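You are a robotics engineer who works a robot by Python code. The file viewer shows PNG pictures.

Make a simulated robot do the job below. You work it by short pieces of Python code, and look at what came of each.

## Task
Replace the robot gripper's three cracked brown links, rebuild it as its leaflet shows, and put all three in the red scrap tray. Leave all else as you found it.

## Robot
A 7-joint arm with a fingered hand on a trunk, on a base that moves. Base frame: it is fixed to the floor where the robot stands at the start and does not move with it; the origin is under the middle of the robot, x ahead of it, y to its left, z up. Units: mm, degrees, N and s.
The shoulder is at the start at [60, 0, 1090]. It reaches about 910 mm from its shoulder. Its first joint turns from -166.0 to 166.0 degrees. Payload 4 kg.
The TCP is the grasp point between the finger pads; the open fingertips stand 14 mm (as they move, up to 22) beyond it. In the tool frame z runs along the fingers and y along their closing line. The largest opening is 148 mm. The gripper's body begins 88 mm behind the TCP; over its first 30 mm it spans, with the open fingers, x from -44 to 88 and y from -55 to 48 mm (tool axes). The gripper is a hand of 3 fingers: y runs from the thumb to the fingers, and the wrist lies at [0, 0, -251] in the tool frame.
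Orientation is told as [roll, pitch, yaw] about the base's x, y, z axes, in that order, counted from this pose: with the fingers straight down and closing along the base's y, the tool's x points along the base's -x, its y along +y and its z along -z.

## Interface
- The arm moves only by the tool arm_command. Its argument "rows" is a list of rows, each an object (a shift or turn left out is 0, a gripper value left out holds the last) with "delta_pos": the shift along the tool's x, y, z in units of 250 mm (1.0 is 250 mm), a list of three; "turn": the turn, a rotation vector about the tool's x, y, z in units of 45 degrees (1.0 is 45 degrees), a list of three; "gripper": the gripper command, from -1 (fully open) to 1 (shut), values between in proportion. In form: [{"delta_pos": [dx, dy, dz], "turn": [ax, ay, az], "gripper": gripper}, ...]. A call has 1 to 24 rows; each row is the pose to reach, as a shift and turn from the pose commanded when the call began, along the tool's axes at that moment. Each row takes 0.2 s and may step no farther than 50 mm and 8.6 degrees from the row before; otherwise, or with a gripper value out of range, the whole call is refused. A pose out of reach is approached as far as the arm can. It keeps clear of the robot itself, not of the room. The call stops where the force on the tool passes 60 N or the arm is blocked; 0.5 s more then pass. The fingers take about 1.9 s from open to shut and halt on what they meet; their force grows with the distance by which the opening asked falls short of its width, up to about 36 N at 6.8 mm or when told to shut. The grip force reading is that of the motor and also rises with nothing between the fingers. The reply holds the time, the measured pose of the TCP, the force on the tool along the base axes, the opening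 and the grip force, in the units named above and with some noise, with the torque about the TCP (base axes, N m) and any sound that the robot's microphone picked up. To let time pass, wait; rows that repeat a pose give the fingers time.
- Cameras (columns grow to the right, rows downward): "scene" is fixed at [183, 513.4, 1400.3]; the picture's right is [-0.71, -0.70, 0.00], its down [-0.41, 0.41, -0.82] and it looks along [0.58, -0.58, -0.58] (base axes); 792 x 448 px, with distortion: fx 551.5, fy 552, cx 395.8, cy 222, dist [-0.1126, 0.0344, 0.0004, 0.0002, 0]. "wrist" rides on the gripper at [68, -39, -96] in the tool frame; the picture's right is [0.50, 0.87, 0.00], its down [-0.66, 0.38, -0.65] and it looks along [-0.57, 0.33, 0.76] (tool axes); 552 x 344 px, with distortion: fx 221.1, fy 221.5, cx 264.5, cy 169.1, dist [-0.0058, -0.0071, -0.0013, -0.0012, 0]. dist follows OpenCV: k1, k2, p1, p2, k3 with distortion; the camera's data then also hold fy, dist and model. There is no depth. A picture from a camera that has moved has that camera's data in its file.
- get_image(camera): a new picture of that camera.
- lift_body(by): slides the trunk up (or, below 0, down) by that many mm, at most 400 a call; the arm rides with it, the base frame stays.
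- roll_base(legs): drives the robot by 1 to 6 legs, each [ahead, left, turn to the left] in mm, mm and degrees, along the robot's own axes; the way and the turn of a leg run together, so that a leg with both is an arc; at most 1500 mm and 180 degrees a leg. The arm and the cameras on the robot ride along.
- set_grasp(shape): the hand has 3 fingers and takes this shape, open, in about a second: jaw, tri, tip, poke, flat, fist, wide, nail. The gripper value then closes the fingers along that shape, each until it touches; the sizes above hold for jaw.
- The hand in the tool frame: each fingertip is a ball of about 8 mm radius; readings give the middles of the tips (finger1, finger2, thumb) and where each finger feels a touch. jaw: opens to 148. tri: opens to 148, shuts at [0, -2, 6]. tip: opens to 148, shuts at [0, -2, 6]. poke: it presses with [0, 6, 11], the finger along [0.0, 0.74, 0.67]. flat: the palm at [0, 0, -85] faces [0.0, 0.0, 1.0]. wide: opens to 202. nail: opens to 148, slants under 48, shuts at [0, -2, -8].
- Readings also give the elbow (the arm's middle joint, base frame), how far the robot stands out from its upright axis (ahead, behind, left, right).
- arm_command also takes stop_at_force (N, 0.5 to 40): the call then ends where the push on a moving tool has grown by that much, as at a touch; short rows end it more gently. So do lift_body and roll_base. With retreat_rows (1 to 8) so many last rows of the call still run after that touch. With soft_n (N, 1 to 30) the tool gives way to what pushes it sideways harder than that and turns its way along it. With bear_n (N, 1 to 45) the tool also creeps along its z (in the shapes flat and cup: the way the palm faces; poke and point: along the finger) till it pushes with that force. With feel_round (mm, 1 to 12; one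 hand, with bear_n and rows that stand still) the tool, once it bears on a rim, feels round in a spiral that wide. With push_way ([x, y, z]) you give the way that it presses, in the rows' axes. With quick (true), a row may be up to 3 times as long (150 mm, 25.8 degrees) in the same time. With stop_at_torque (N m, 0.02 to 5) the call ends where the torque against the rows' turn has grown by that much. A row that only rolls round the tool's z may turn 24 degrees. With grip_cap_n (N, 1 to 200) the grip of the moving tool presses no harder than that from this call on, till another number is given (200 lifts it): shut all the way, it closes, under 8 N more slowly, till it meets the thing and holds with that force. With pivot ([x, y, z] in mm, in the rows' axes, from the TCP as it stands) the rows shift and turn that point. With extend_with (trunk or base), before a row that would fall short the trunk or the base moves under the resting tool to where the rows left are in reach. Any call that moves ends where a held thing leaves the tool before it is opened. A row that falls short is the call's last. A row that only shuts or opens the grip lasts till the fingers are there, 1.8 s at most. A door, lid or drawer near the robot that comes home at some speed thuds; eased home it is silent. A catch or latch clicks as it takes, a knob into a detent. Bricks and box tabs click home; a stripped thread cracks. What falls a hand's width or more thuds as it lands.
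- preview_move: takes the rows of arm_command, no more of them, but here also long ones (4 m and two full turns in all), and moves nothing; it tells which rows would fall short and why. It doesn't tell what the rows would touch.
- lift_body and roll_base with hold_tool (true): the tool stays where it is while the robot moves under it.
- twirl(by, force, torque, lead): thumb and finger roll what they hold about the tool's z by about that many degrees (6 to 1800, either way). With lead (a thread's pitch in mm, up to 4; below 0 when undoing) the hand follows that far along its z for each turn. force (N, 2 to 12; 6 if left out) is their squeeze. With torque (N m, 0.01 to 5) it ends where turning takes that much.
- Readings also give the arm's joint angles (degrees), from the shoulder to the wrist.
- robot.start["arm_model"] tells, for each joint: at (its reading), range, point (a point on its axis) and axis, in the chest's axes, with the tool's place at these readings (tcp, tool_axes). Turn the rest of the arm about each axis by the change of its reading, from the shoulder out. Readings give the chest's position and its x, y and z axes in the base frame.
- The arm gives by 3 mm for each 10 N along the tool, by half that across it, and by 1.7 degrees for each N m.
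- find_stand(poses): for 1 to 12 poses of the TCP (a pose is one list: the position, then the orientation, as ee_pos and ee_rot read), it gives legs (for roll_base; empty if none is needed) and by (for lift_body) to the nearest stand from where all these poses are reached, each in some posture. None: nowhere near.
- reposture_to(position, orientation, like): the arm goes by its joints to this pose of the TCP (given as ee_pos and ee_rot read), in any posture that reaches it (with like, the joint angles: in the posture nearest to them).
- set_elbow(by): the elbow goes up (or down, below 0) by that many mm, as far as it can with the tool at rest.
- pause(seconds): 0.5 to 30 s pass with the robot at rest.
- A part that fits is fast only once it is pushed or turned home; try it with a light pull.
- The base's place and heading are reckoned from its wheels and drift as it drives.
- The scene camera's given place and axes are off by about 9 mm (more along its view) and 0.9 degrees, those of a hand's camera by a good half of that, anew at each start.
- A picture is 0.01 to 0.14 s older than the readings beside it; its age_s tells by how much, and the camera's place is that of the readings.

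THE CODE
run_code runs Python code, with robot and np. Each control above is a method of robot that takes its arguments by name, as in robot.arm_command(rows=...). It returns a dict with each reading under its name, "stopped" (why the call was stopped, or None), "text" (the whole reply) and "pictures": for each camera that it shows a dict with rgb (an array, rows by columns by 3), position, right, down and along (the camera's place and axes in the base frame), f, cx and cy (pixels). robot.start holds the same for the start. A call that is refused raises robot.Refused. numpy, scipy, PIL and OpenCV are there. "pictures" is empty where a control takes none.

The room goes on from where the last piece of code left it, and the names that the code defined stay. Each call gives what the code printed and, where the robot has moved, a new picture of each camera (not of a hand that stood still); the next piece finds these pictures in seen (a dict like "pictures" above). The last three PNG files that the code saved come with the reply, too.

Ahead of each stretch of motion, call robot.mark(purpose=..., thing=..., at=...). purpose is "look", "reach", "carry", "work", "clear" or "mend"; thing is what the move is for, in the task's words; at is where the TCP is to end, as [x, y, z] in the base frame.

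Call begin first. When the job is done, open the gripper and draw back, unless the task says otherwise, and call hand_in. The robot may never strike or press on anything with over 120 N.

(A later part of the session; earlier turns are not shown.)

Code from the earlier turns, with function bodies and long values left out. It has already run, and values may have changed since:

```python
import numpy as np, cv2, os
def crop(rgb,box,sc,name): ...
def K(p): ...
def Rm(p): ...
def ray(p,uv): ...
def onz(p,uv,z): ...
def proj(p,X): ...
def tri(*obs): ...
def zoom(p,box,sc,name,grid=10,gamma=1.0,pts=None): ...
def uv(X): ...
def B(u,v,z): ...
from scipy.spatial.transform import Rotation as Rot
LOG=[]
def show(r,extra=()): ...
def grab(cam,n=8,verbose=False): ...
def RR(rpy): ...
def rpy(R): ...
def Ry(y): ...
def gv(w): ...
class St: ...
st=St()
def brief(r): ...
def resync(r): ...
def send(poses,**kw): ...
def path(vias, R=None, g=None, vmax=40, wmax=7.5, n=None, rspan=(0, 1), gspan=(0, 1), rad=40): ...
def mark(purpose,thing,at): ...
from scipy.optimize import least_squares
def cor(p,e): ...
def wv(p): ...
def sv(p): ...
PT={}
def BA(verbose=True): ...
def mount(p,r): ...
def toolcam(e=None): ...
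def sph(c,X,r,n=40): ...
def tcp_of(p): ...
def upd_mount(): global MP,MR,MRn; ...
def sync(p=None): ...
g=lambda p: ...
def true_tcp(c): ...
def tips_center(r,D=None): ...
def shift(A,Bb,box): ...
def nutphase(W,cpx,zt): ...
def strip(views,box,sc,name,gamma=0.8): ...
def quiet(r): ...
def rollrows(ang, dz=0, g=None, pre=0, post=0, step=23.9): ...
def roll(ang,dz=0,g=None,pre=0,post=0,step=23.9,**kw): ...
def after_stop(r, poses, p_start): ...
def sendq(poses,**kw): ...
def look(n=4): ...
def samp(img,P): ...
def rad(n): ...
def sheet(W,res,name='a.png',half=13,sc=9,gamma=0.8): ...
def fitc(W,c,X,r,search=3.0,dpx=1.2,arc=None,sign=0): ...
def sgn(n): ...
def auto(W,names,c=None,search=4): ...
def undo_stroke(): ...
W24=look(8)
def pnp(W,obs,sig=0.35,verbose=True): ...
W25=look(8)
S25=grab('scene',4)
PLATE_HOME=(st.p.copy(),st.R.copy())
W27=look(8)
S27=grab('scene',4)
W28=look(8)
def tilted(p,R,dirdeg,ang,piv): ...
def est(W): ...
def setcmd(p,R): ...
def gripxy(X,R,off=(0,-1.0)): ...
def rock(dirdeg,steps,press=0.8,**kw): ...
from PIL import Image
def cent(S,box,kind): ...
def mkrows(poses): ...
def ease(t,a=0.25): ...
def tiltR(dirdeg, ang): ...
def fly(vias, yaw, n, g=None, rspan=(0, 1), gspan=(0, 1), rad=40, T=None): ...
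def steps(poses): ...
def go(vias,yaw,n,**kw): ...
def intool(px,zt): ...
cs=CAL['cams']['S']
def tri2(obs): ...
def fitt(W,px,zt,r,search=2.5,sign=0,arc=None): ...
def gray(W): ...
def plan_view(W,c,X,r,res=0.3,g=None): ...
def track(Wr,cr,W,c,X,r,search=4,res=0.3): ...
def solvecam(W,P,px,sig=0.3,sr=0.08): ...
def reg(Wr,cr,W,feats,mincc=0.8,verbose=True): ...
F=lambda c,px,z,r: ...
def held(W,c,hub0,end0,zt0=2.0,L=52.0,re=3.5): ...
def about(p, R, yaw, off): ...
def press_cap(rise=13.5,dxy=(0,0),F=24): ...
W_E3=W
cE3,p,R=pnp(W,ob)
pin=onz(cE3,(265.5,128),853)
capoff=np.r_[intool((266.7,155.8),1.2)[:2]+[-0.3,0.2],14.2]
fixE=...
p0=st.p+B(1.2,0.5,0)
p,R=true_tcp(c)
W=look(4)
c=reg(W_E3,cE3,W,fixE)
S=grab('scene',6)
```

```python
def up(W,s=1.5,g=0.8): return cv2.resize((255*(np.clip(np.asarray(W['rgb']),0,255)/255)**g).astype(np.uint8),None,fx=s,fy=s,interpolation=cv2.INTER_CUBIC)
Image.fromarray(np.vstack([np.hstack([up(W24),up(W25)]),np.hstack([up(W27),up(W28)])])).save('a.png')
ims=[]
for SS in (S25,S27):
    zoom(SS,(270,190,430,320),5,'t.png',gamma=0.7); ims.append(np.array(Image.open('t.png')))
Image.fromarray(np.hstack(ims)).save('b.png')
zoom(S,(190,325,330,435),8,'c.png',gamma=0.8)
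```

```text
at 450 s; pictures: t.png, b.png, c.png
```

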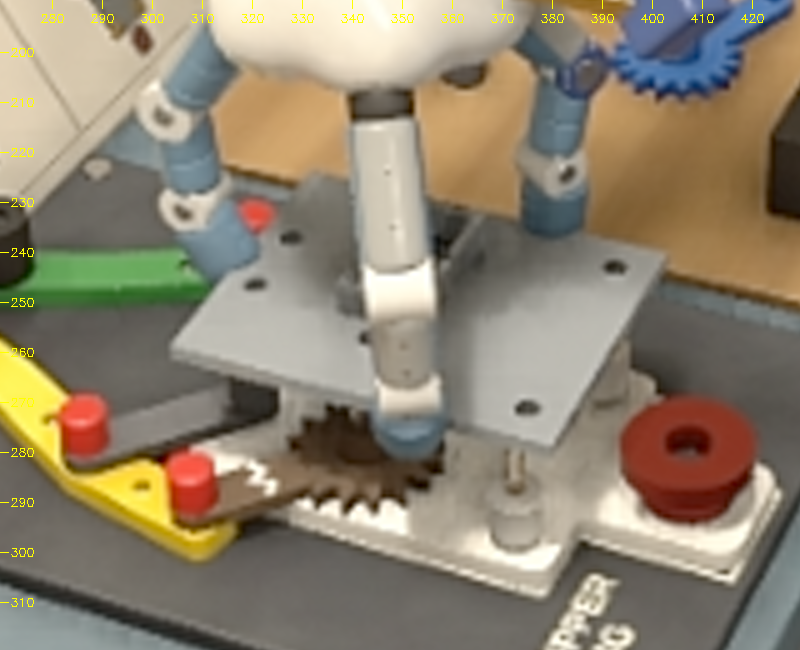

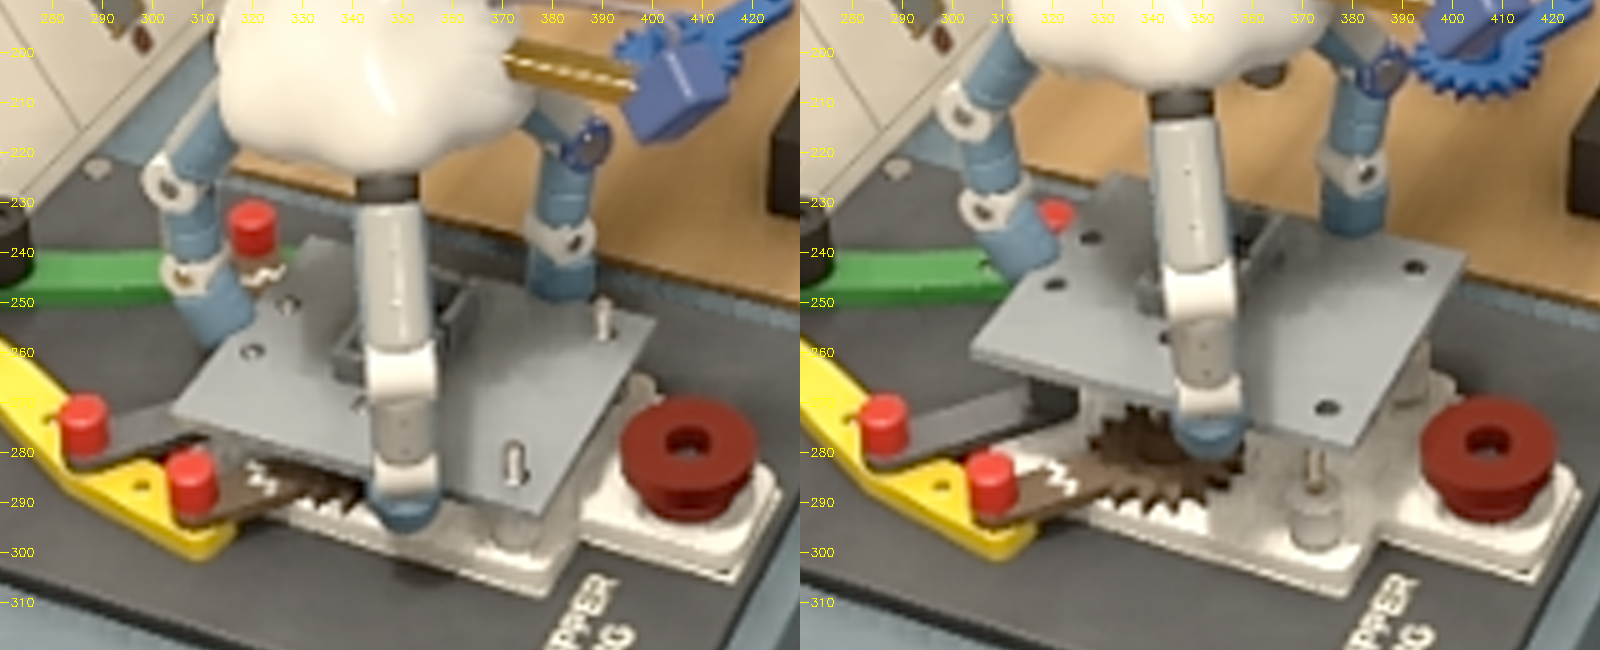

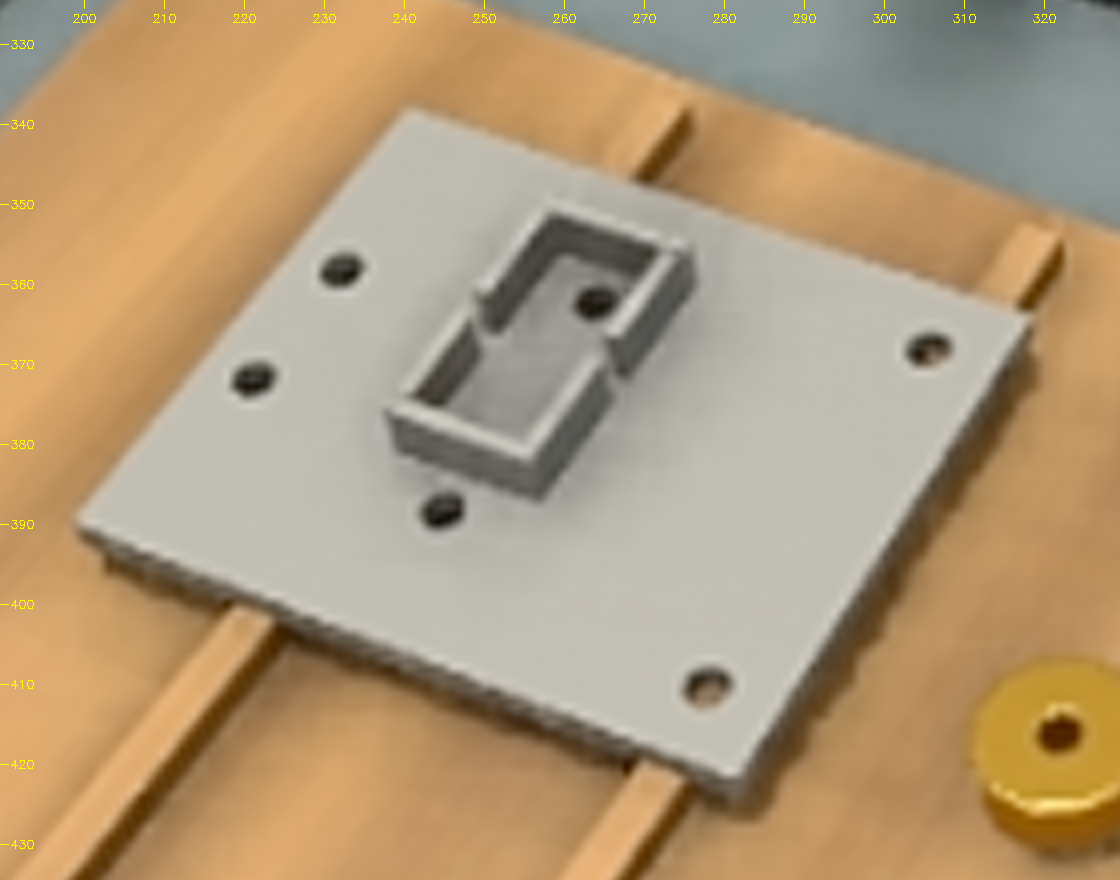

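View a.png

```text
The path a.png is not an absolute path, it should start with `/`. Maybe you meant /a.png?
```

```python
Image.fromarray(np.vstack([np.hstack([up(W24),up(W25)]),np.hstack([up(W27),up(W28)])])).save('a.png')
pl={'FR':(241,337.5),'FL':(199.3,389.5),'NL':(281,421.5),'NR':(318.5,364),'hR':(232.2,358.2),'hL':(221.1,371.9),'gL':(244.8,388.2),'gR':(264,362.2),'sR':(305.6,368.2),'sL':(278,410.3)}
for z in (838.5,840):
    print(z,{k:uv(onz(cs,v,z))[:2].round(1).tolist() for k,v in pl.items()})
```

```text
838.5 {'FR': [754.1, 1.6], 'FL': [753.1, 93.8], 'NL': [636.5, 93.6], 'NR': [636.2, 1.6], 'hR': [744.2, 36.2], 'hL': [744.3, 60.5], 'gL': [702.1, 69.9], 'gR': [702.3, 25.8], 'sR': [648.2, 13.8], 'sL': [647.7, 81.6]}
840 {'FR': [753.1, 2.7], 'FL': [752.1, 94.6], 'NL': [635.8, 94.4], 'NR': [635.5, 2.6], 'hR': [743.2, 37.2], 'hL': [743.3, 61.4], 'gL': [701.2, 70.8], 'gR': [701.4, 26.8], 'sR': [647.4, 14.8], 'sL': [646.9, 82.5]}
at 450 s; pictures: a.png
```

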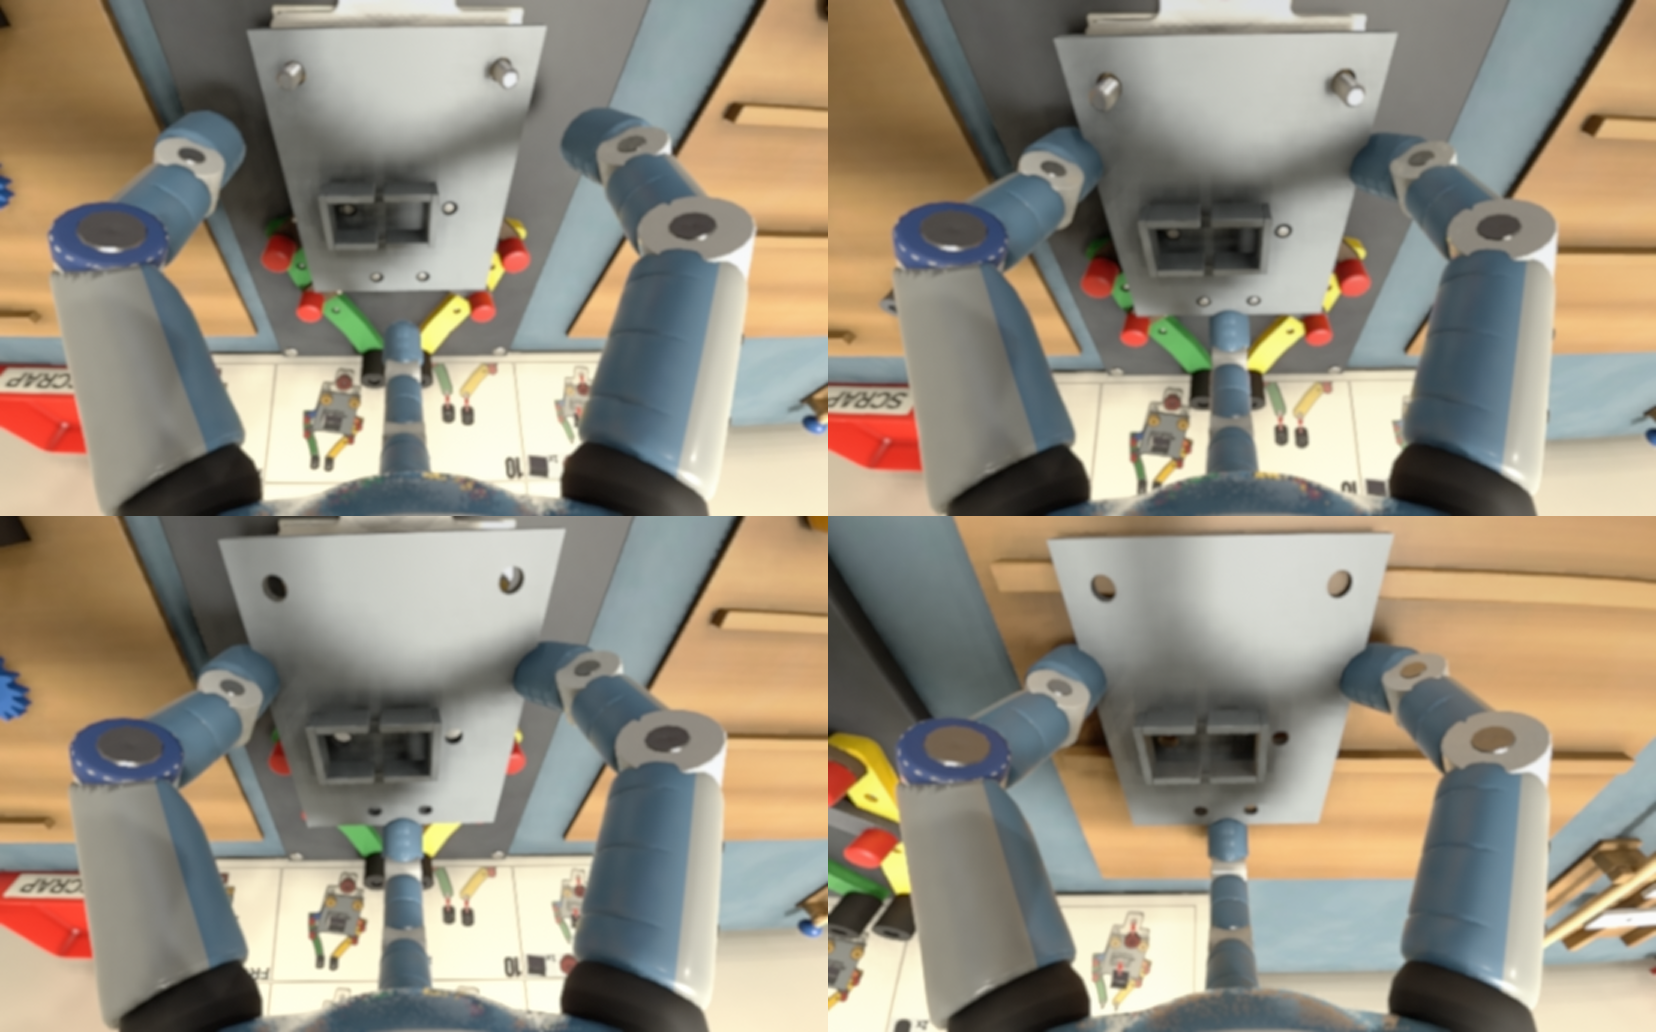

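```python
pe,Re=est(W); setcmd(np.r_[pe[:2],873.5],Ry(-80)); st.yaw=-80
tgt=B(703.5,49.5,867)
mark('reach','cover plate',B(703.5,49.5,844.5))
r=go([st.p+[0,0,36],tgt+[0,0,34],tgt],-8.3,13,rad=25,g=gv(122),gspan=(0.2,0.85),rspan=(0.12,0.85),grip_cap_n=9)
W=look(6); W_PL0=W; cPL0=wv(W)
zoom(W,(100,0,440,260),4,'a.png',gamma=0.9,grid=20); print(r['fingertips'])
```

```text
steps 21.9 10.1
  t=453 pos [634.5, 308.5, 864.9] rot [0.0, -0.5, -8.3] F [0.3, 0.3, -0.6] Mz 0.01 w 106.4 gf 0.0 J7 -11.2 tips [0. 0.]  
  cam tcp [633.8 308.5 865.2] [-0.19, -0.4, -8.38] cmd [633.7 309.4 867. ]
[[55.3, 31.7, 5.6], [-55.1, 32.0, 5.8], [0.4, -63.7, 6.0]]
at 454 s; pictures: scene, wrist, a.png
```

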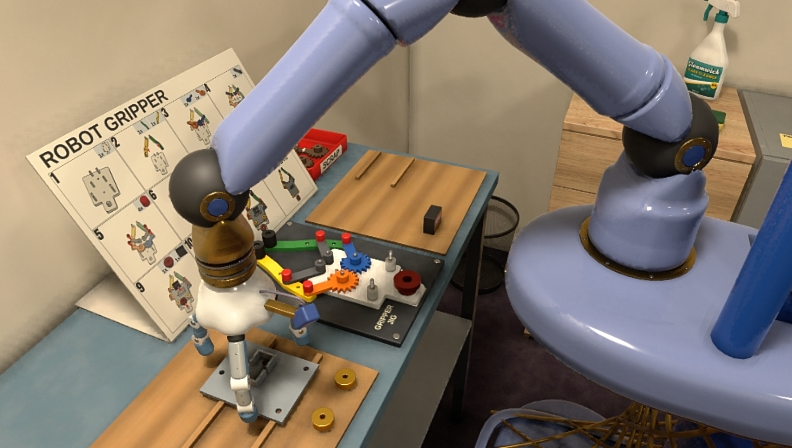

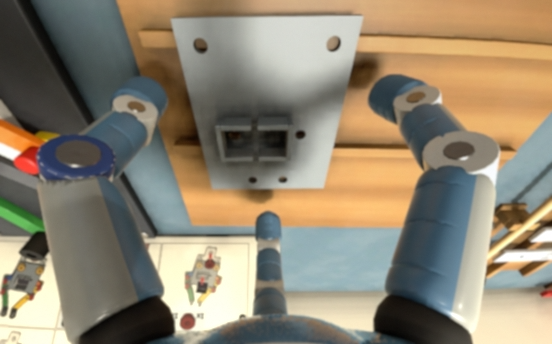

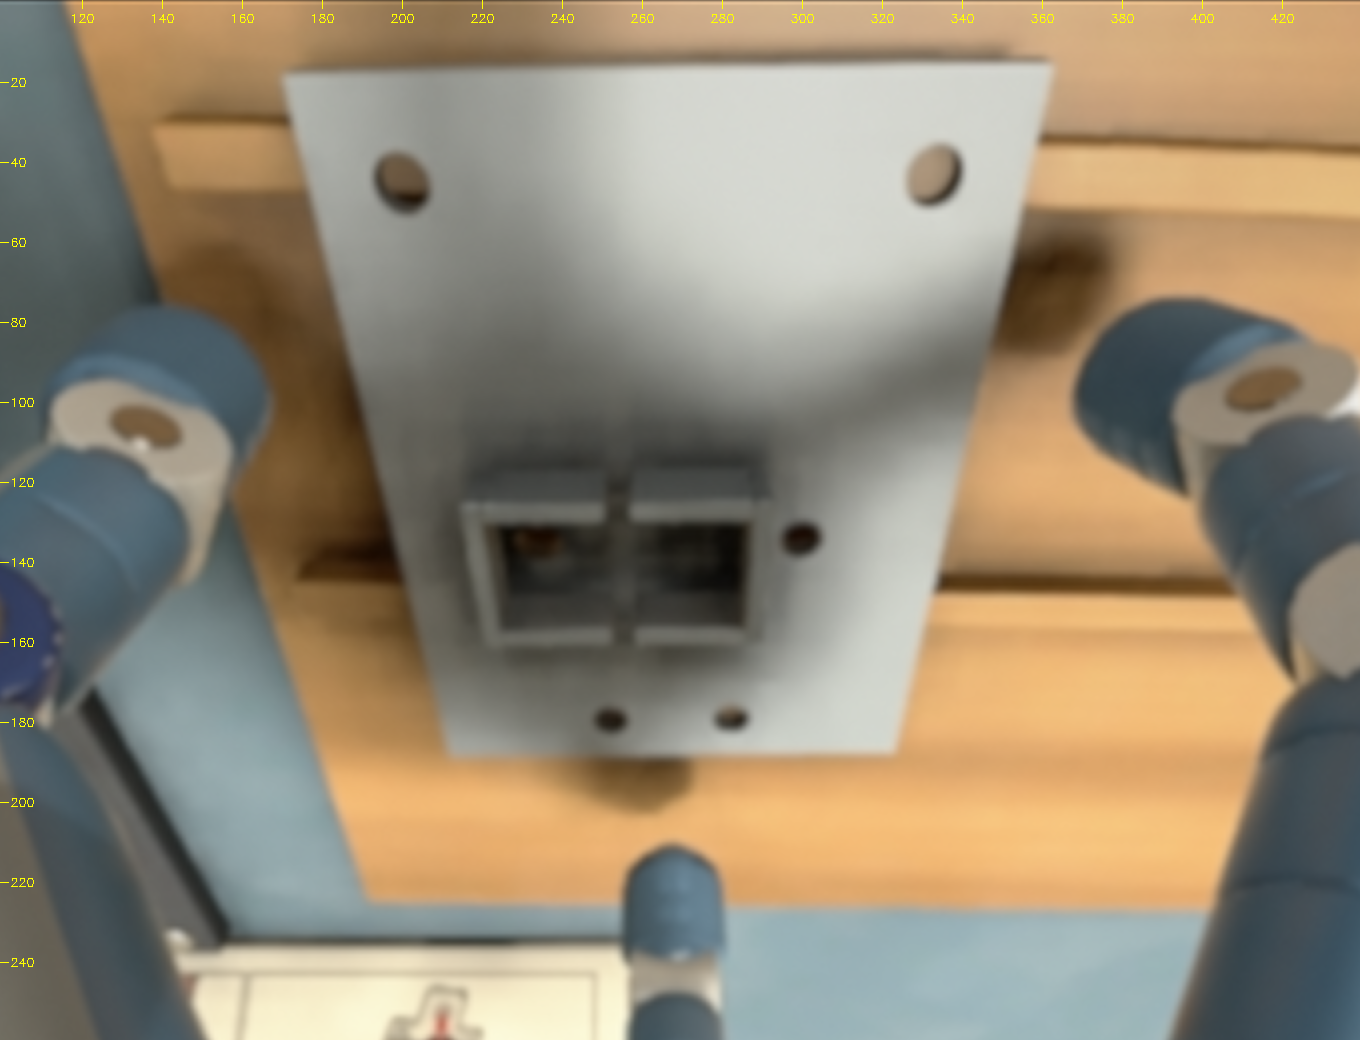

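```python
PM={'sR':(0,-34,0),'sL':(0,34,0),'gL':(54,22,0),'hR':(96,-12,0),'hL':(96,12,0),'NR':(-12,-46,0),'NL':(-12,46,0),'FR':(106,-46,0),'FL':(106,46,0)}
def platepose(W,c,obs,refine=True,tilt_sig=None):
    obs=dict(obs); P=np.array([PM[k] for k in obs],float)
    def mk(e): return Rot.from_euler('z',22,degrees=True).as_matrix()@Rot.from_euler('xyz',e[3:],degrees=True).as_matrix()
    x0=np.r_[onz(c,(np.array(obs['sR'])+obs['sL'])/2,true_tcp(c)[0][2]-8),0,0,0]
    for it in range(2):
        px=np.array(list(obs.values()),float); w=np.array([0.3 if k[0] in 'sgh' else 0.6 for k in obs])[:,None]
        s=least_squares(lambda e: np.r_[((proj(c,e[:3]+P@mk(e).T)-px)/w).ravel(),e[3:5]/(tilt_sig or 5)],x0,loss='soft_l1'); x0=s.x
        if it==0 and refine:
            for k in obs:
                if k[0] in 'sgh': obs[k]=fitc(W,c,x0[:3]+mk(x0)@np.array(PM[k],float),3.5,1.5)[0]
    Rp=mk(x0); res=proj(c,x0[:3]+P@Rp.T)-px
    print('  plate origin',uv(x0[:3]).round(2).tolist(),'rpy',x0[3:].round(2).tolist(),'res',np.abs(res).max().round(1))
    return x0[:3],Rp,obs,res
ob={'sR':(200,44.8),'sL':(333,43),'gL':(299.8,134),'hR':(252,179.3),'hL':(282.2,179),'NR':(170.2,17.3),'NL':(362.7,14.7),'FR':(211.5,188.5),'FL':(323.3,187.5)}
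o,Rp,ob,res=platepose(W,cPL0,ob); print(res.round(1)); p,R=true_tcp(cPL0)
print('tcp in plate',Rp.T@(p-o))
print(robot.get_image(camera='wrist')['pictures']['wrist'].keys())
zoom(W24,(120,0,420,230),4,'a.png',gamma=0.9,grid=20)
```

```text
plate origin [650.1, 47.57, 840.17] rpy [0.03, 0.07, 0.32] res 0.4
[[ 0.1 -0.1]
 [-0.1 -0.1]
 [-0.1 -0.1]
 [ 0.  -0. ]
 [-0.   0. ]
 [-0.4  0.4]
 [ 0.4  0.4]
 [ 0.4  0.2]
 [-0.3  0.3]]
tcp in plate [53.   0.7 25.1]
dict_keys(['position', 'right', 'down', 'along', 'f', 'cx', 'cy', 'fy', 'dist', 'model', 'age_s', 'rgb'])
at 454 s; pictures: a.png
```

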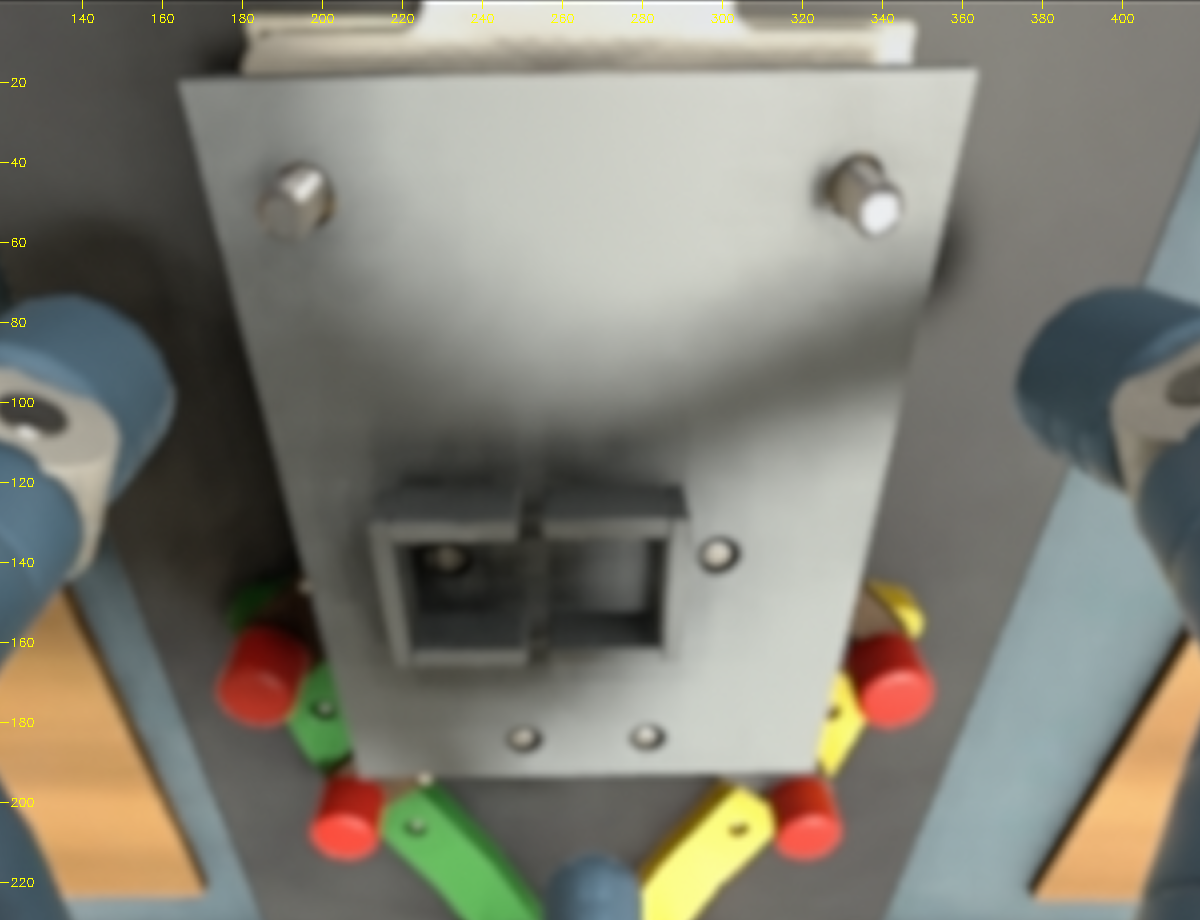

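```python
d=(o+Rp@np.array([55.0,0,3.6]))-p; print(d)
tgt=st.p+d; st.yaw=-7.8
ps=path([tgt+[0,0,10],tgt],R=Ry(-7.8),n=5,rad=6); ps=[(a,b,gv(121)) for a,b,_ in ps]
r=sendq(ps,stop_at_force=2)
W=look(4); c=wv(W); p,R=true_tcp(c); print(r.get('touch'))
def predict(c,o,Rp): return {k:proj(c,o+Rp@np.array(PM[k],float))[0] for k in PM if k[0] in 'sgh'}
def refit(W,c,o,Rp,keys=('sR','sL','gL','hR','hL'),search=4,tilt_sig=None):
    ob={k:fitc(W,c,o+Rp@np.array(PM[k],float),3.5,search)[0] for k in keys}
    return platepose(W,c,ob,tilt_sig=tilt_sig)
o1,Rp1,ob,res=refit(W,c,o,Rp,tilt_sig=0.2); print('tcp in plate',Rp1.T@(p-o1))
zoom(W,(100,0,440,260),3,'a.png',gamma=0.9,grid=20,pts=list(ob.values()))
```

```text
[  2.1   0.1 -21.5]
  t=455 pos [636.1, 308.1, 842.0] rot [-0.2, -0.4, -7.8] F [-0.9, 0.1, -0.1] Mz 0.0 w 120.9 gf 0.1 J7 -11.5 tips [ 0.3 -0.7]  
  cam tcp [636.1 309.7 842.9] [-0.11, -0.55, -7.8] cmd [635.8 309.5 845.5]
None
  plate origin [649.82, 48.53, 839.74] rpy [0.02, -0.12, 0.42] res 0.2
tcp in plate [56.  -0.1  3. ]
at 455 s; pictures: scene, wrist, a.png
```

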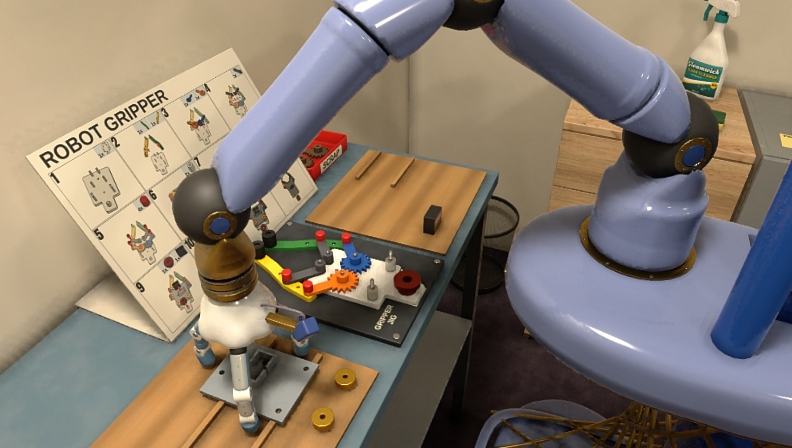

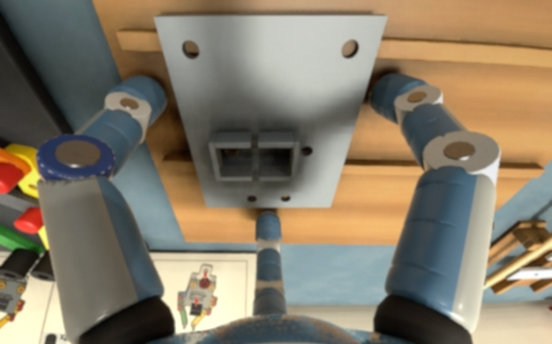

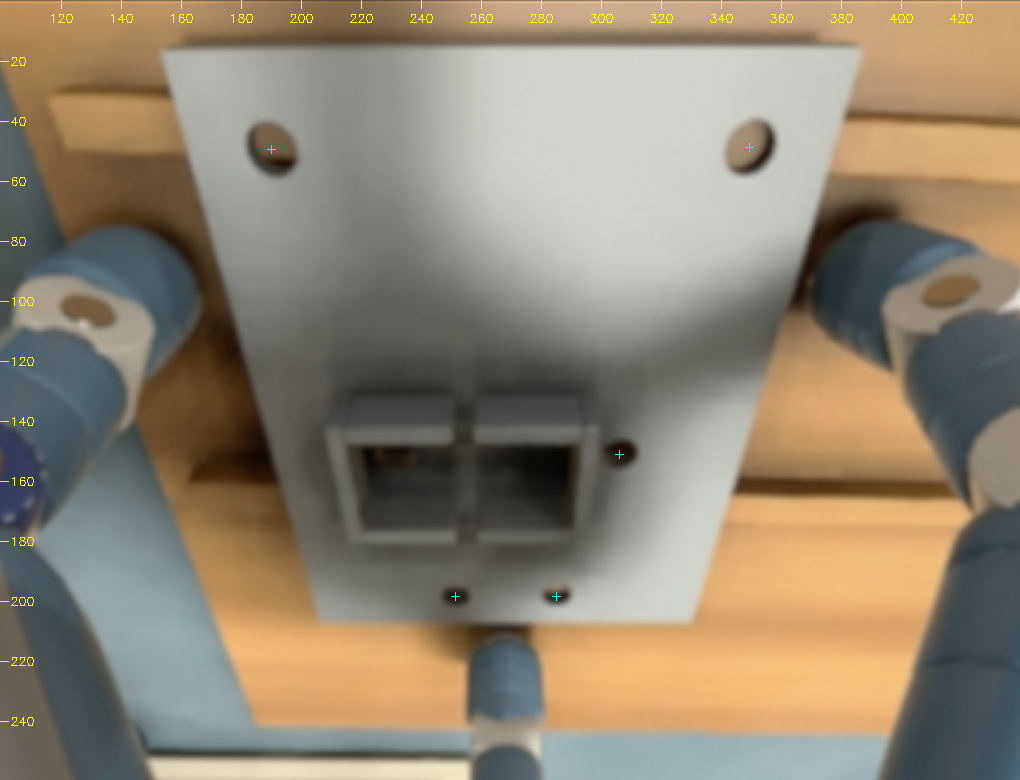

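```python
p0=st.p.copy()
r=sendq([(p0,st.R,gv(108)),(p0,st.R,1.0),(p0,st.R,1.0)],grip_cap_n=9)
print(r['fingertips'],r.get('touch'))
mark('carry','cover plate',PLATE_HOME[0])
r=sendq([(p0+[0,0,k],st.R,None) for k in (2,6,12)])
W=look(4); c=wv(W); p,R=true_tcp(c); print(r['fingertips'],r.get('touch'))
o2,Rp2,ob,res=refit(W,c,o1+[0,0,p[2]-842.9],Rp1,search=7); print('tcp in plate',Rp2.T@(p-o2))
zoom(W,(100,0,440,260),3,'a.png',gamma=0.9,grid=20,pts=list(ob.values()))
```

```text
t=457 pos [636.1, 308.2, 842.0] rot [-0.1, -0.4, -7.8] F [0.04, -0.04, -0.11] Mz -0.03 w 98.8 gf 9.6 J7 -11.5 tips [ 1.7 -3.2]  
[[50.0, 29.4, 6.3], [-48.2, 27.0, 5.3], [-0.1, -61.4, 5.6]] [[47.5, 24.3, 6.2], [-43.5, 24.4, 6.8], [2.5, -55.8, 4.9]]
  t=458 pos [633.7, 309.1, 853.9] rot [-0.1, -0.4, -7.8] F [0.0, 0.3, -0.2] Mz 0.02 w 98.7 gf 9.2 J7 -11.5 tips [ 1.6 -3.1]  
  cam tcp [635.8 309.8 854.5] [-0.11, -0.46, -7.9] cmd [635.8 309.5 857.5]
[[50.0, 29.4, 6.3], [-47.5, 28.4, 6.2], [-0.1, -61.4, 5.6]] [[48.6, 23.2, 6.1], [-42.1, 24.3, 5.6], [3.0, -56.4, 5.1]]
  plate origin [649.44, 46.81, 851.81] rpy [-0.13, 0.02, 0.06] res 0.4
tcp in plate [56.1  2.2  2.7]
at 458 s; pictures: scene, wrist, a.png
```

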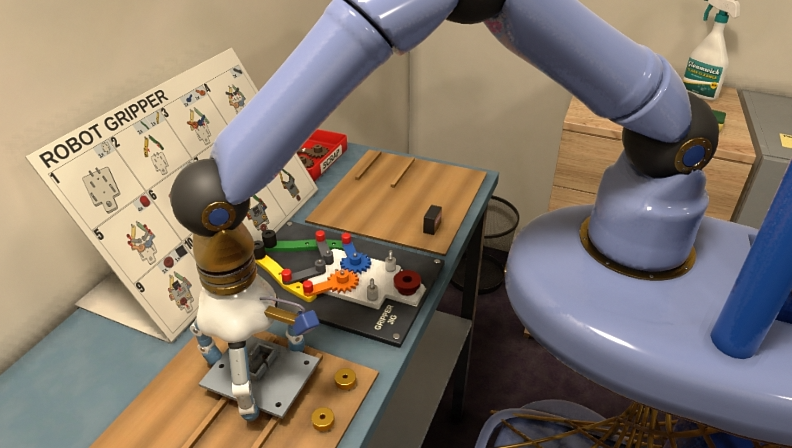

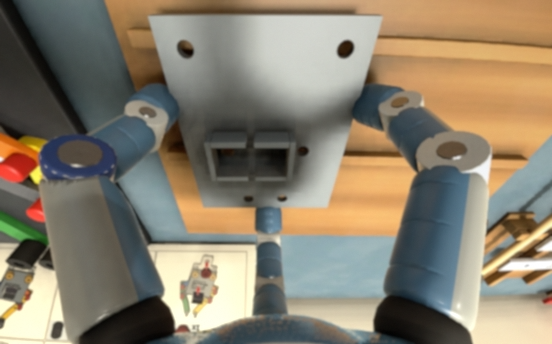

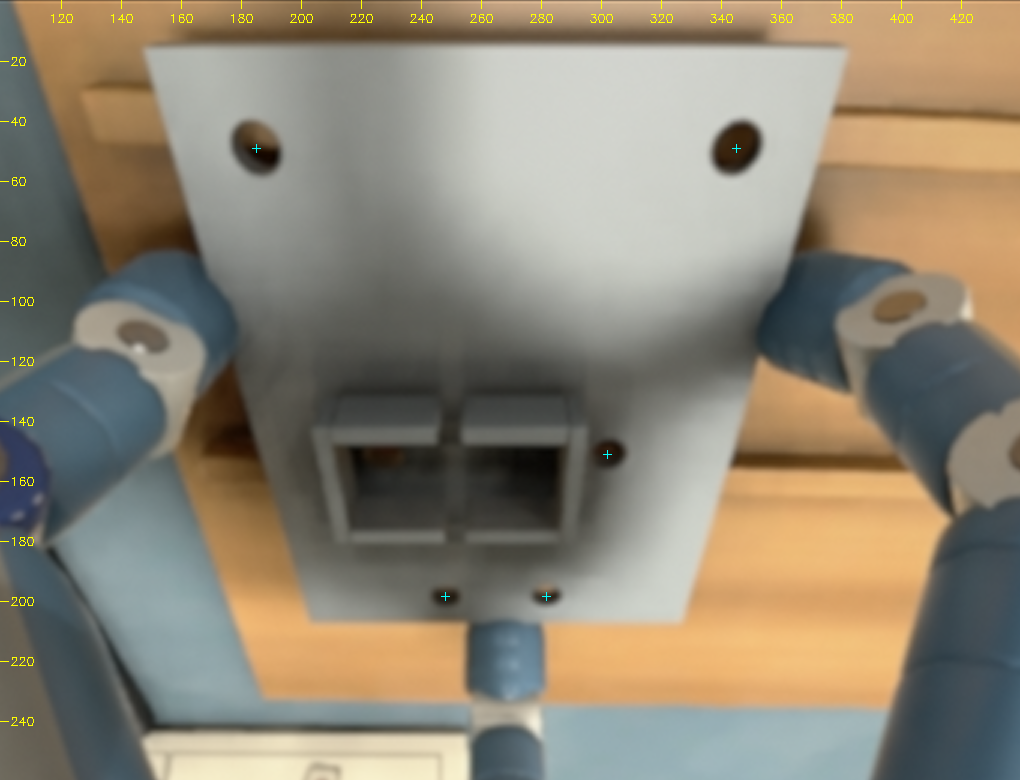

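```python
G=(R.T@(o2-p),R.T@Rp2)   # plate in the tool frame
off=st.p-est(W)[0]; print(off)
tgt=B(622.7+56.1,-171.4+2.2,885.0)+[0,0,2.5]
r=go([st.p+[0,0,44],tgt+[0,0,14],tgt],-7.95,12,rad=25)
W=look(6); W_PL3=W; c=wv(W); p,R=true_tcp(c); print(r['fingertips'],r.get('touch'))
o3,Rp3,ob,res=refit(W,c,p+R@G[0],R@G[1],search=4); print('tcp in plate',Rp3.T@(p-o3))
zoom(W,(0,0,552,290),2.7,'a.png',gamma=0.9,grid=20,pts=list(ob.values()))
ims=[]
for k in ('sR','sL'):
    x,y=ob[k].astype(int); zoom(W,(x-20,y-20,x+20,y+20),14,'t.png',gamma=0.6,pts=[ob[k]]); ims.append(np.array(Image.open('t.png')))
Image.fromarray(np.hstack(ims)).save('b.png')
S=grab('scene',6); zoom(S,(280,210,430,320),7,'c.png',gamma=0.7)
```

```text
[1.  0.  3.3]
  steps 29.4 0.0
  t=461 pos [692.1, 96.5, 886.1] rot [-0.1, -0.4, -7.8] F [0.0, 0.1, -1.2] Mz -0.01 w 98.3 gf 9.1 J7 -32.9 tips [ 2.6 -3.6]  
  cam tcp [692.6  96.8 886.5] [-0.16, -0.47, -7.81] cmd [692.8  97.4 887.5]
[[51.2, 27.9, 5.8], [-46.6, 27.0, 5.9], [-0.1, -61.4, 5.6]] [[47.2, 23.1, 6.2], [-42.4, 23.7, 5.8], [2.6, -57.5, 4.2]]
  plate origin [621.7, -172.22, 883.79] rpy [-0.68, 0.12, 0.2] res 0.1
tcp in plate [56.7  2.3  2.9]
at 461 s; pictures: scene, wrist, t.png, b.png, c.png
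```

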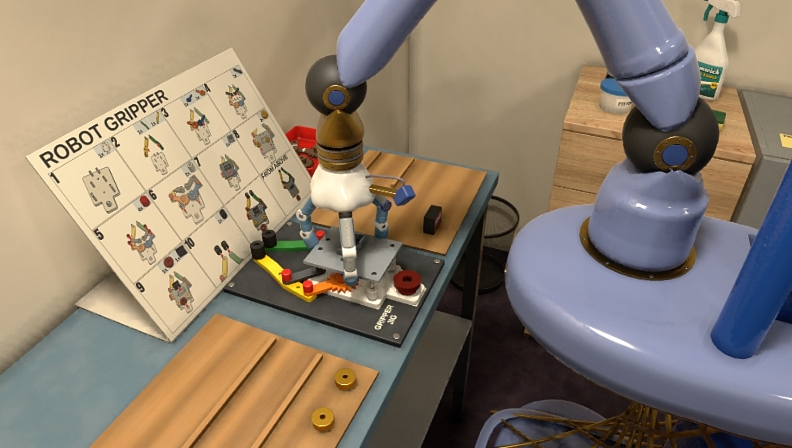

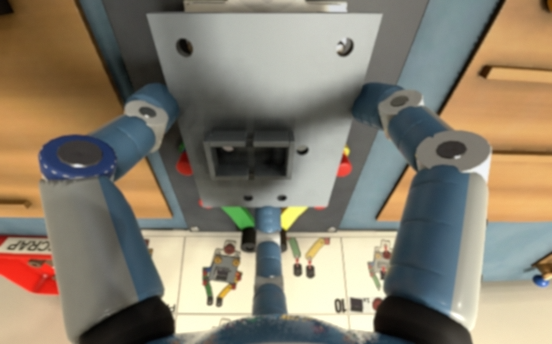

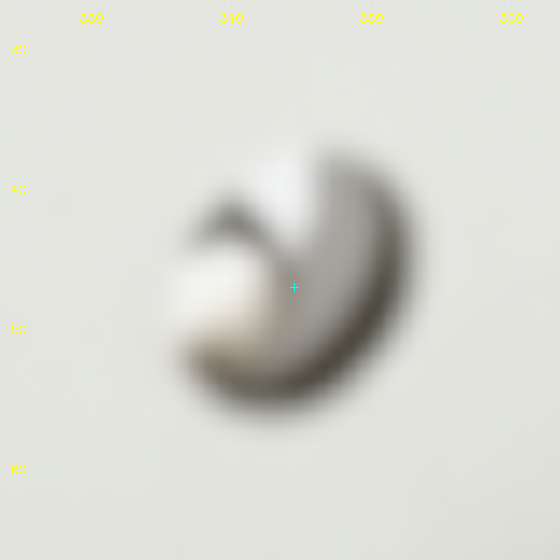

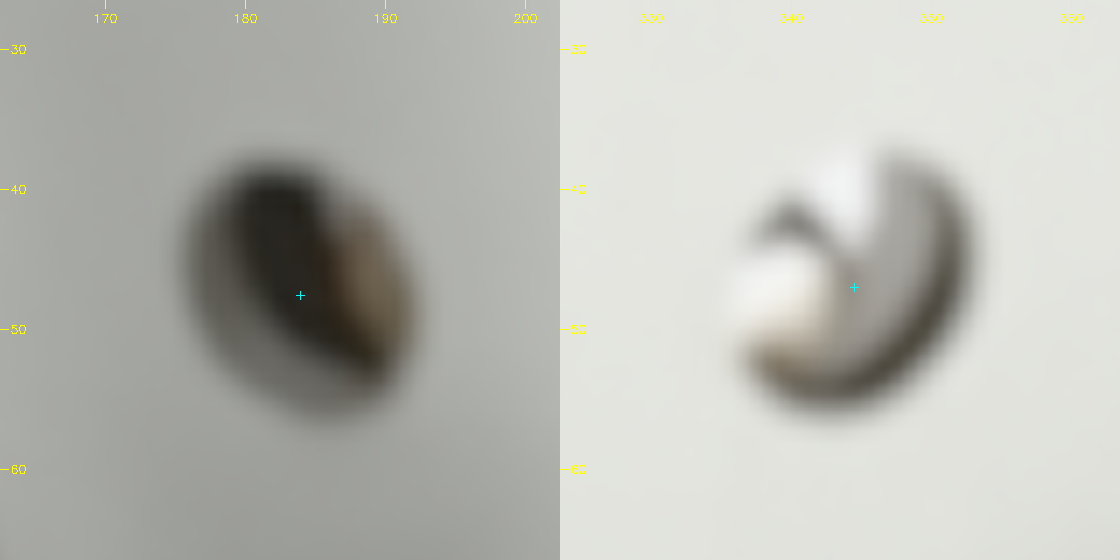

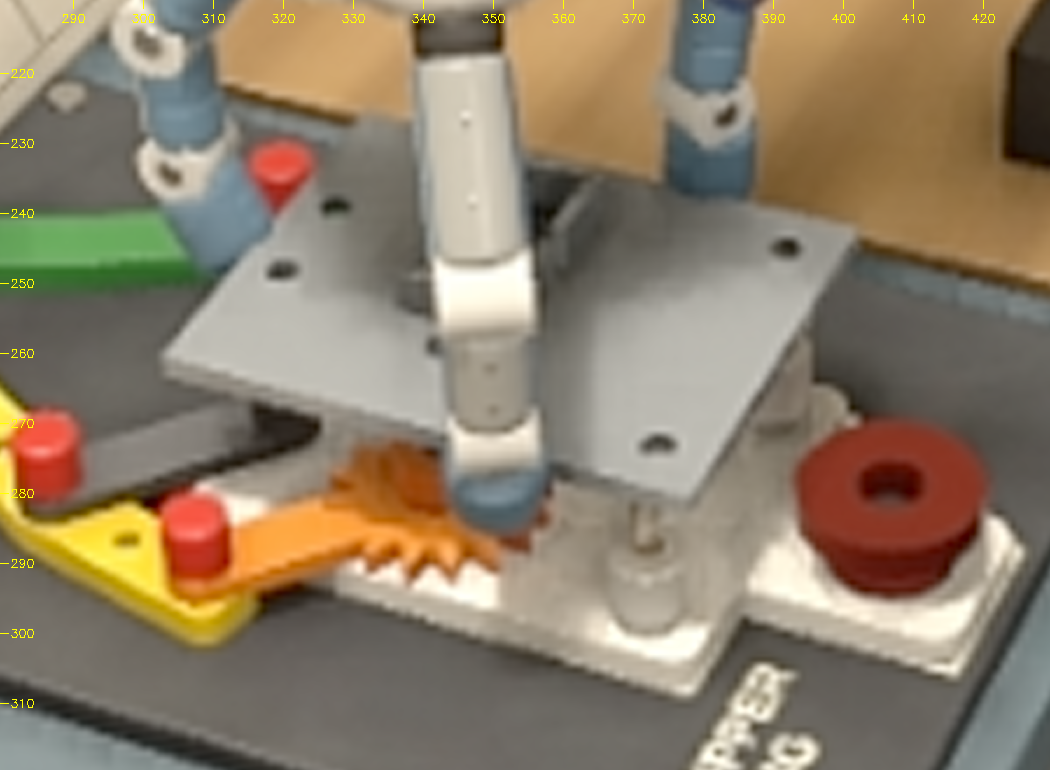

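```python
c24=wv(W24)
ob24={'gL':(298.7,138),'hR':(250.3,184),'hL':(281.2,183.4),'sR':(195.8,48.5),'sL':(333.5,46.3),'NR':(163.8,19.6),'NL':(364.2,16.3),'FR':(208.5,193.8),'FL':(322.5,192.5)}
o24,R24,_,res=platepose(W24,c24,ob24,refine=False)
for z in (11,12,13): print(z,[(R24.T@(onz(c24,px,o24[2]+z)-o24)).round(1) for px in ((192,54.3),(339.3,52.5))])
print([(R24.T@(onz(c24,px,o24[2]-0.7)-o24)).round(1) for px in ((298.5,137.8),(250,183.8),(280.7,183.3))])
print([n for n in PT if n.startswith('scr')],proj(c,[PT['scr_fl'],PT['scr_fr'],PT['bR_fl'],PT['bL_fr']]),proj(c24,[PT['scr_fl'],PT['scr_fr'],PT['bR_fl'],PT['bL_fr']]))
fixH={'sfl':F(c24,(333,234.3),832.2,8),'sfr':F(c24,(194,234.5),832.2,8),'bR':F(c24,(171,221.5),827,12),'bL':F(c24,(378,223),827,12),'rail':F(c24,(489,74),832,10),'cor1':F(c24,(345,10),836,6),'cor2':F(c24,(184,9),836,6),'rail2':F(c24,(24,211),832,10),'lf':F(c24,(222,275),850,25)}
fixH.pop('lf'); c=reg(W24,c24,W,fixH); p,R=true_tcp(c)
o3,Rp3,ob,res=refit(W,c,p+R@G[0],R@G[1],search=3)
print('home origin',uv(o24),'offset in home frame',R24.T@(o3-o24),'yaw',np.degrees(np.arctan2(*(R24.T@Rp3)[1::-1,0])))
for px in ((191.5,47.7),(338.3,48.3)): print('stud in plate',Rp3.T@(onz(c,px,o24[2]+12)-o3))
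```

```text
plate origin [623.72, -173.43, 861.26] rpy [-0.68, 0.68, 0.57] res 1.4
11 [array([  0. , -33.5,  10.6]), array([-0. , 33.8, 11.4])]
12 [array([ -0.2, -33.2,  11.6]), array([-0.3, 33.4, 12.4])]
13 [array([ -0.5, -32.9,  12.6]), array([-0.6, 33.1, 13.4])]
[array([53.6, 21.6,  0.2]), array([ 95.3, -12.3,   0.3]), array([95.3, 11.6,  0.6])]
['scr_fl', 'scr_fr', 'scr_nl', 'scr_nr'] [[332.7 228.9]
 [194.8 227.8]
 [172.5 216.8]
 [377.1 219.1]] [[334.5 233.7]
 [194.8 234.2]
 [172.  223.3]
 [379.1 223.3]]
  reg [('sfl', 0.98, [-0.4, 0.2]), ('sfr', 0.99, [0.1, 0.2]), ('bR', 0.99, [-0.2, -0.2]), ('bL', 1.0, [-0.0, 0.1]), ('rail', 1.0, [0.1, -0.0]), ('cor1', 0.96, [-0.1, -0.1]), ('rail2', 0.99, [0.4, 0.0])] tcp [692.24, 95.53, 886.37]
  plate origin [620.89, -173.33, 883.58] rpy [-0.56, 0.09, 0.26] res 0.1
home origin [ 623.7 -173.4  861.3] offset in home frame [-3.1 -0.1 22.3] yaw -0.32076691508001925
stud in plate [  2.5 -33.9 -10.6]
stud in plate [  2.8  34.6 -10. ]
at 461 s; pictures: none, as the robot has not moved
```

```python
studs=[onz(c,px,o24[2]+12) for px in ((191.5,47.7),(338.3,48.3))]; cPL3=c
p0=st.p+B(2.6,0.3,0)
r=sendq([(p0+[0,0,-k],st.R,None) for k in (2,4.5)],stop_at_force=2)
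def platecheck():
    W=look(5); c=reg(W24,c24,W,fixH,verbose=False); p,R=true_tcp(c)
    o,Rp,ob,res=refit(W,c,p+R@G[0],R@G[1],search=3); print('  studs in plate',[(Rp.T@(s-o)).round(1).tolist() for s in studs],'tcp in plate',(Rp.T@(p-o)).round(1))
    ims=[]
    for k in ('sR','sL','gL','hR','hL'):
        x,y=ob[k].astype(int); zoom(W,(x-15,y-15,x+15,y+15),10,'t.png',gamma=0.6,pts=[ob[k]]); ims.append(np.array(Image.open('t.png')))
    Image.fromarray(np.hstack(ims)).save('b.png'); return W,c,o,Rp
W,c,o4,Rp4=platecheck()
```

```text
t=462 pos [693.9, 95.8, 879.6] rot [-0.1, -0.4, -7.8] F [1.2, 0.2, -1.0] Mz 0.0 w 98.7 gf 9.0 J7 -32.7 tips [ 2.6 -3.6]  
  cam tcp [693.9  97.7 880. ] [-0.12, -0.37, -7.8] cmd [695.1  98.7 883. ]
  plate origin [623.34, -173.16, 876.86] rpy [-0.64, 0.01, 0.16] res 0.1
  studs in plate [[0.1, -34.1, -4.0], [0.2, 34.4, -3.2]] tcp in plate [56.6  2.3  3.2]
at 462 s; pictures: scene, wrist, t.png, b.png
```

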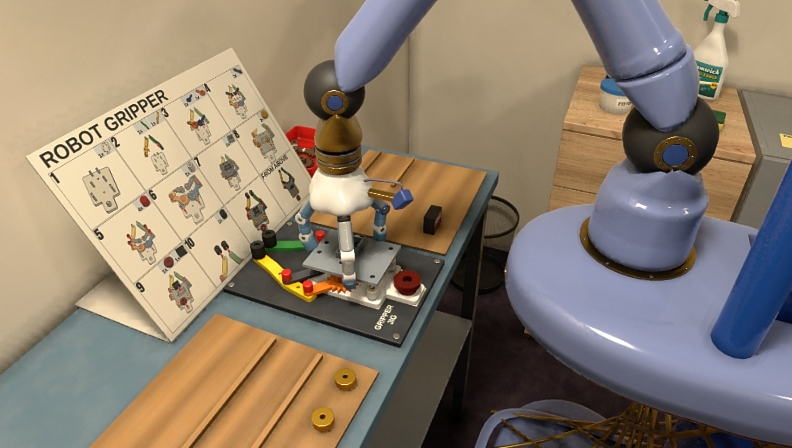

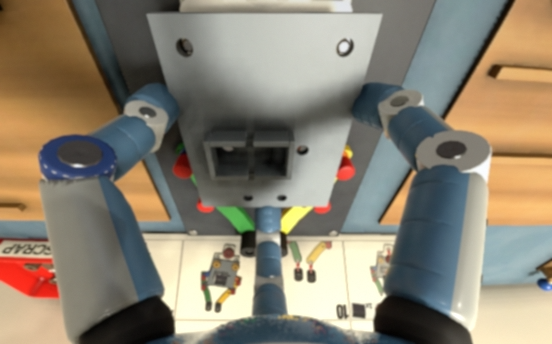

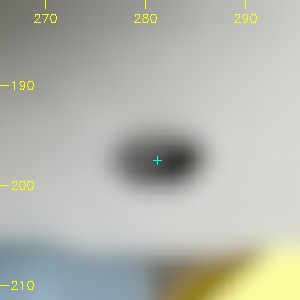

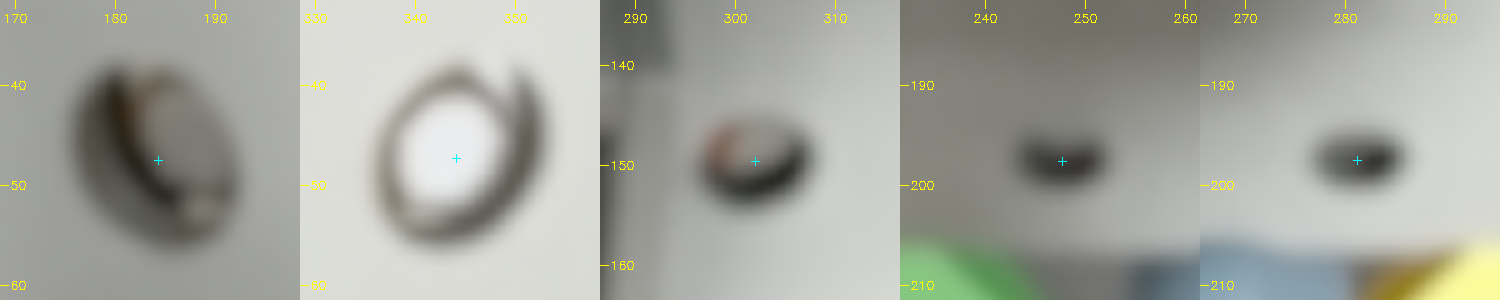

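```python
p0=st.p+B(0.1,0.1,0)
r=sendq([(p0+[0,0,-k],st.R,None) for k in (3,7,10.5,13,15,16.8)],stop_at_force=4)
W,c,o4,Rp4=platecheck()
S=grab('scene',6); ims=[]
for SS in (S25,S):
    zoom(SS,(290,220,420,315),6,'t.png',gamma=0.7); ims.append(np.array(Image.open('t.png')))
Image.fromarray(np.hstack(ims)).save('c.png')
```

```text
t=463 pos [695.1, 97.8, 865.2] rot [-0.1, -0.4, -7.8] F [0.0, -0.1, 1.8] Mz -0.02 w 92.3 gf 9.5 J7 -32.0 tips [ 3.  -3.2]  
  cam tcp [693.6  97.1 865.2] [-0.06, -0.46, -7.82] cmd [695.1  98.8 866.2]
  plate origin [624.13, -172.91, 860.06] rpy [0.9, -0.3, 0.5] res 0.7
  studs in plate [[-0.8, -34.1, 13.7], [-0.3, 34.3, 12.7]] tcp in plate [56.8  1.9  4.4]
at 463 s; pictures: scene, wrist, b.png, t.png, c.png
```

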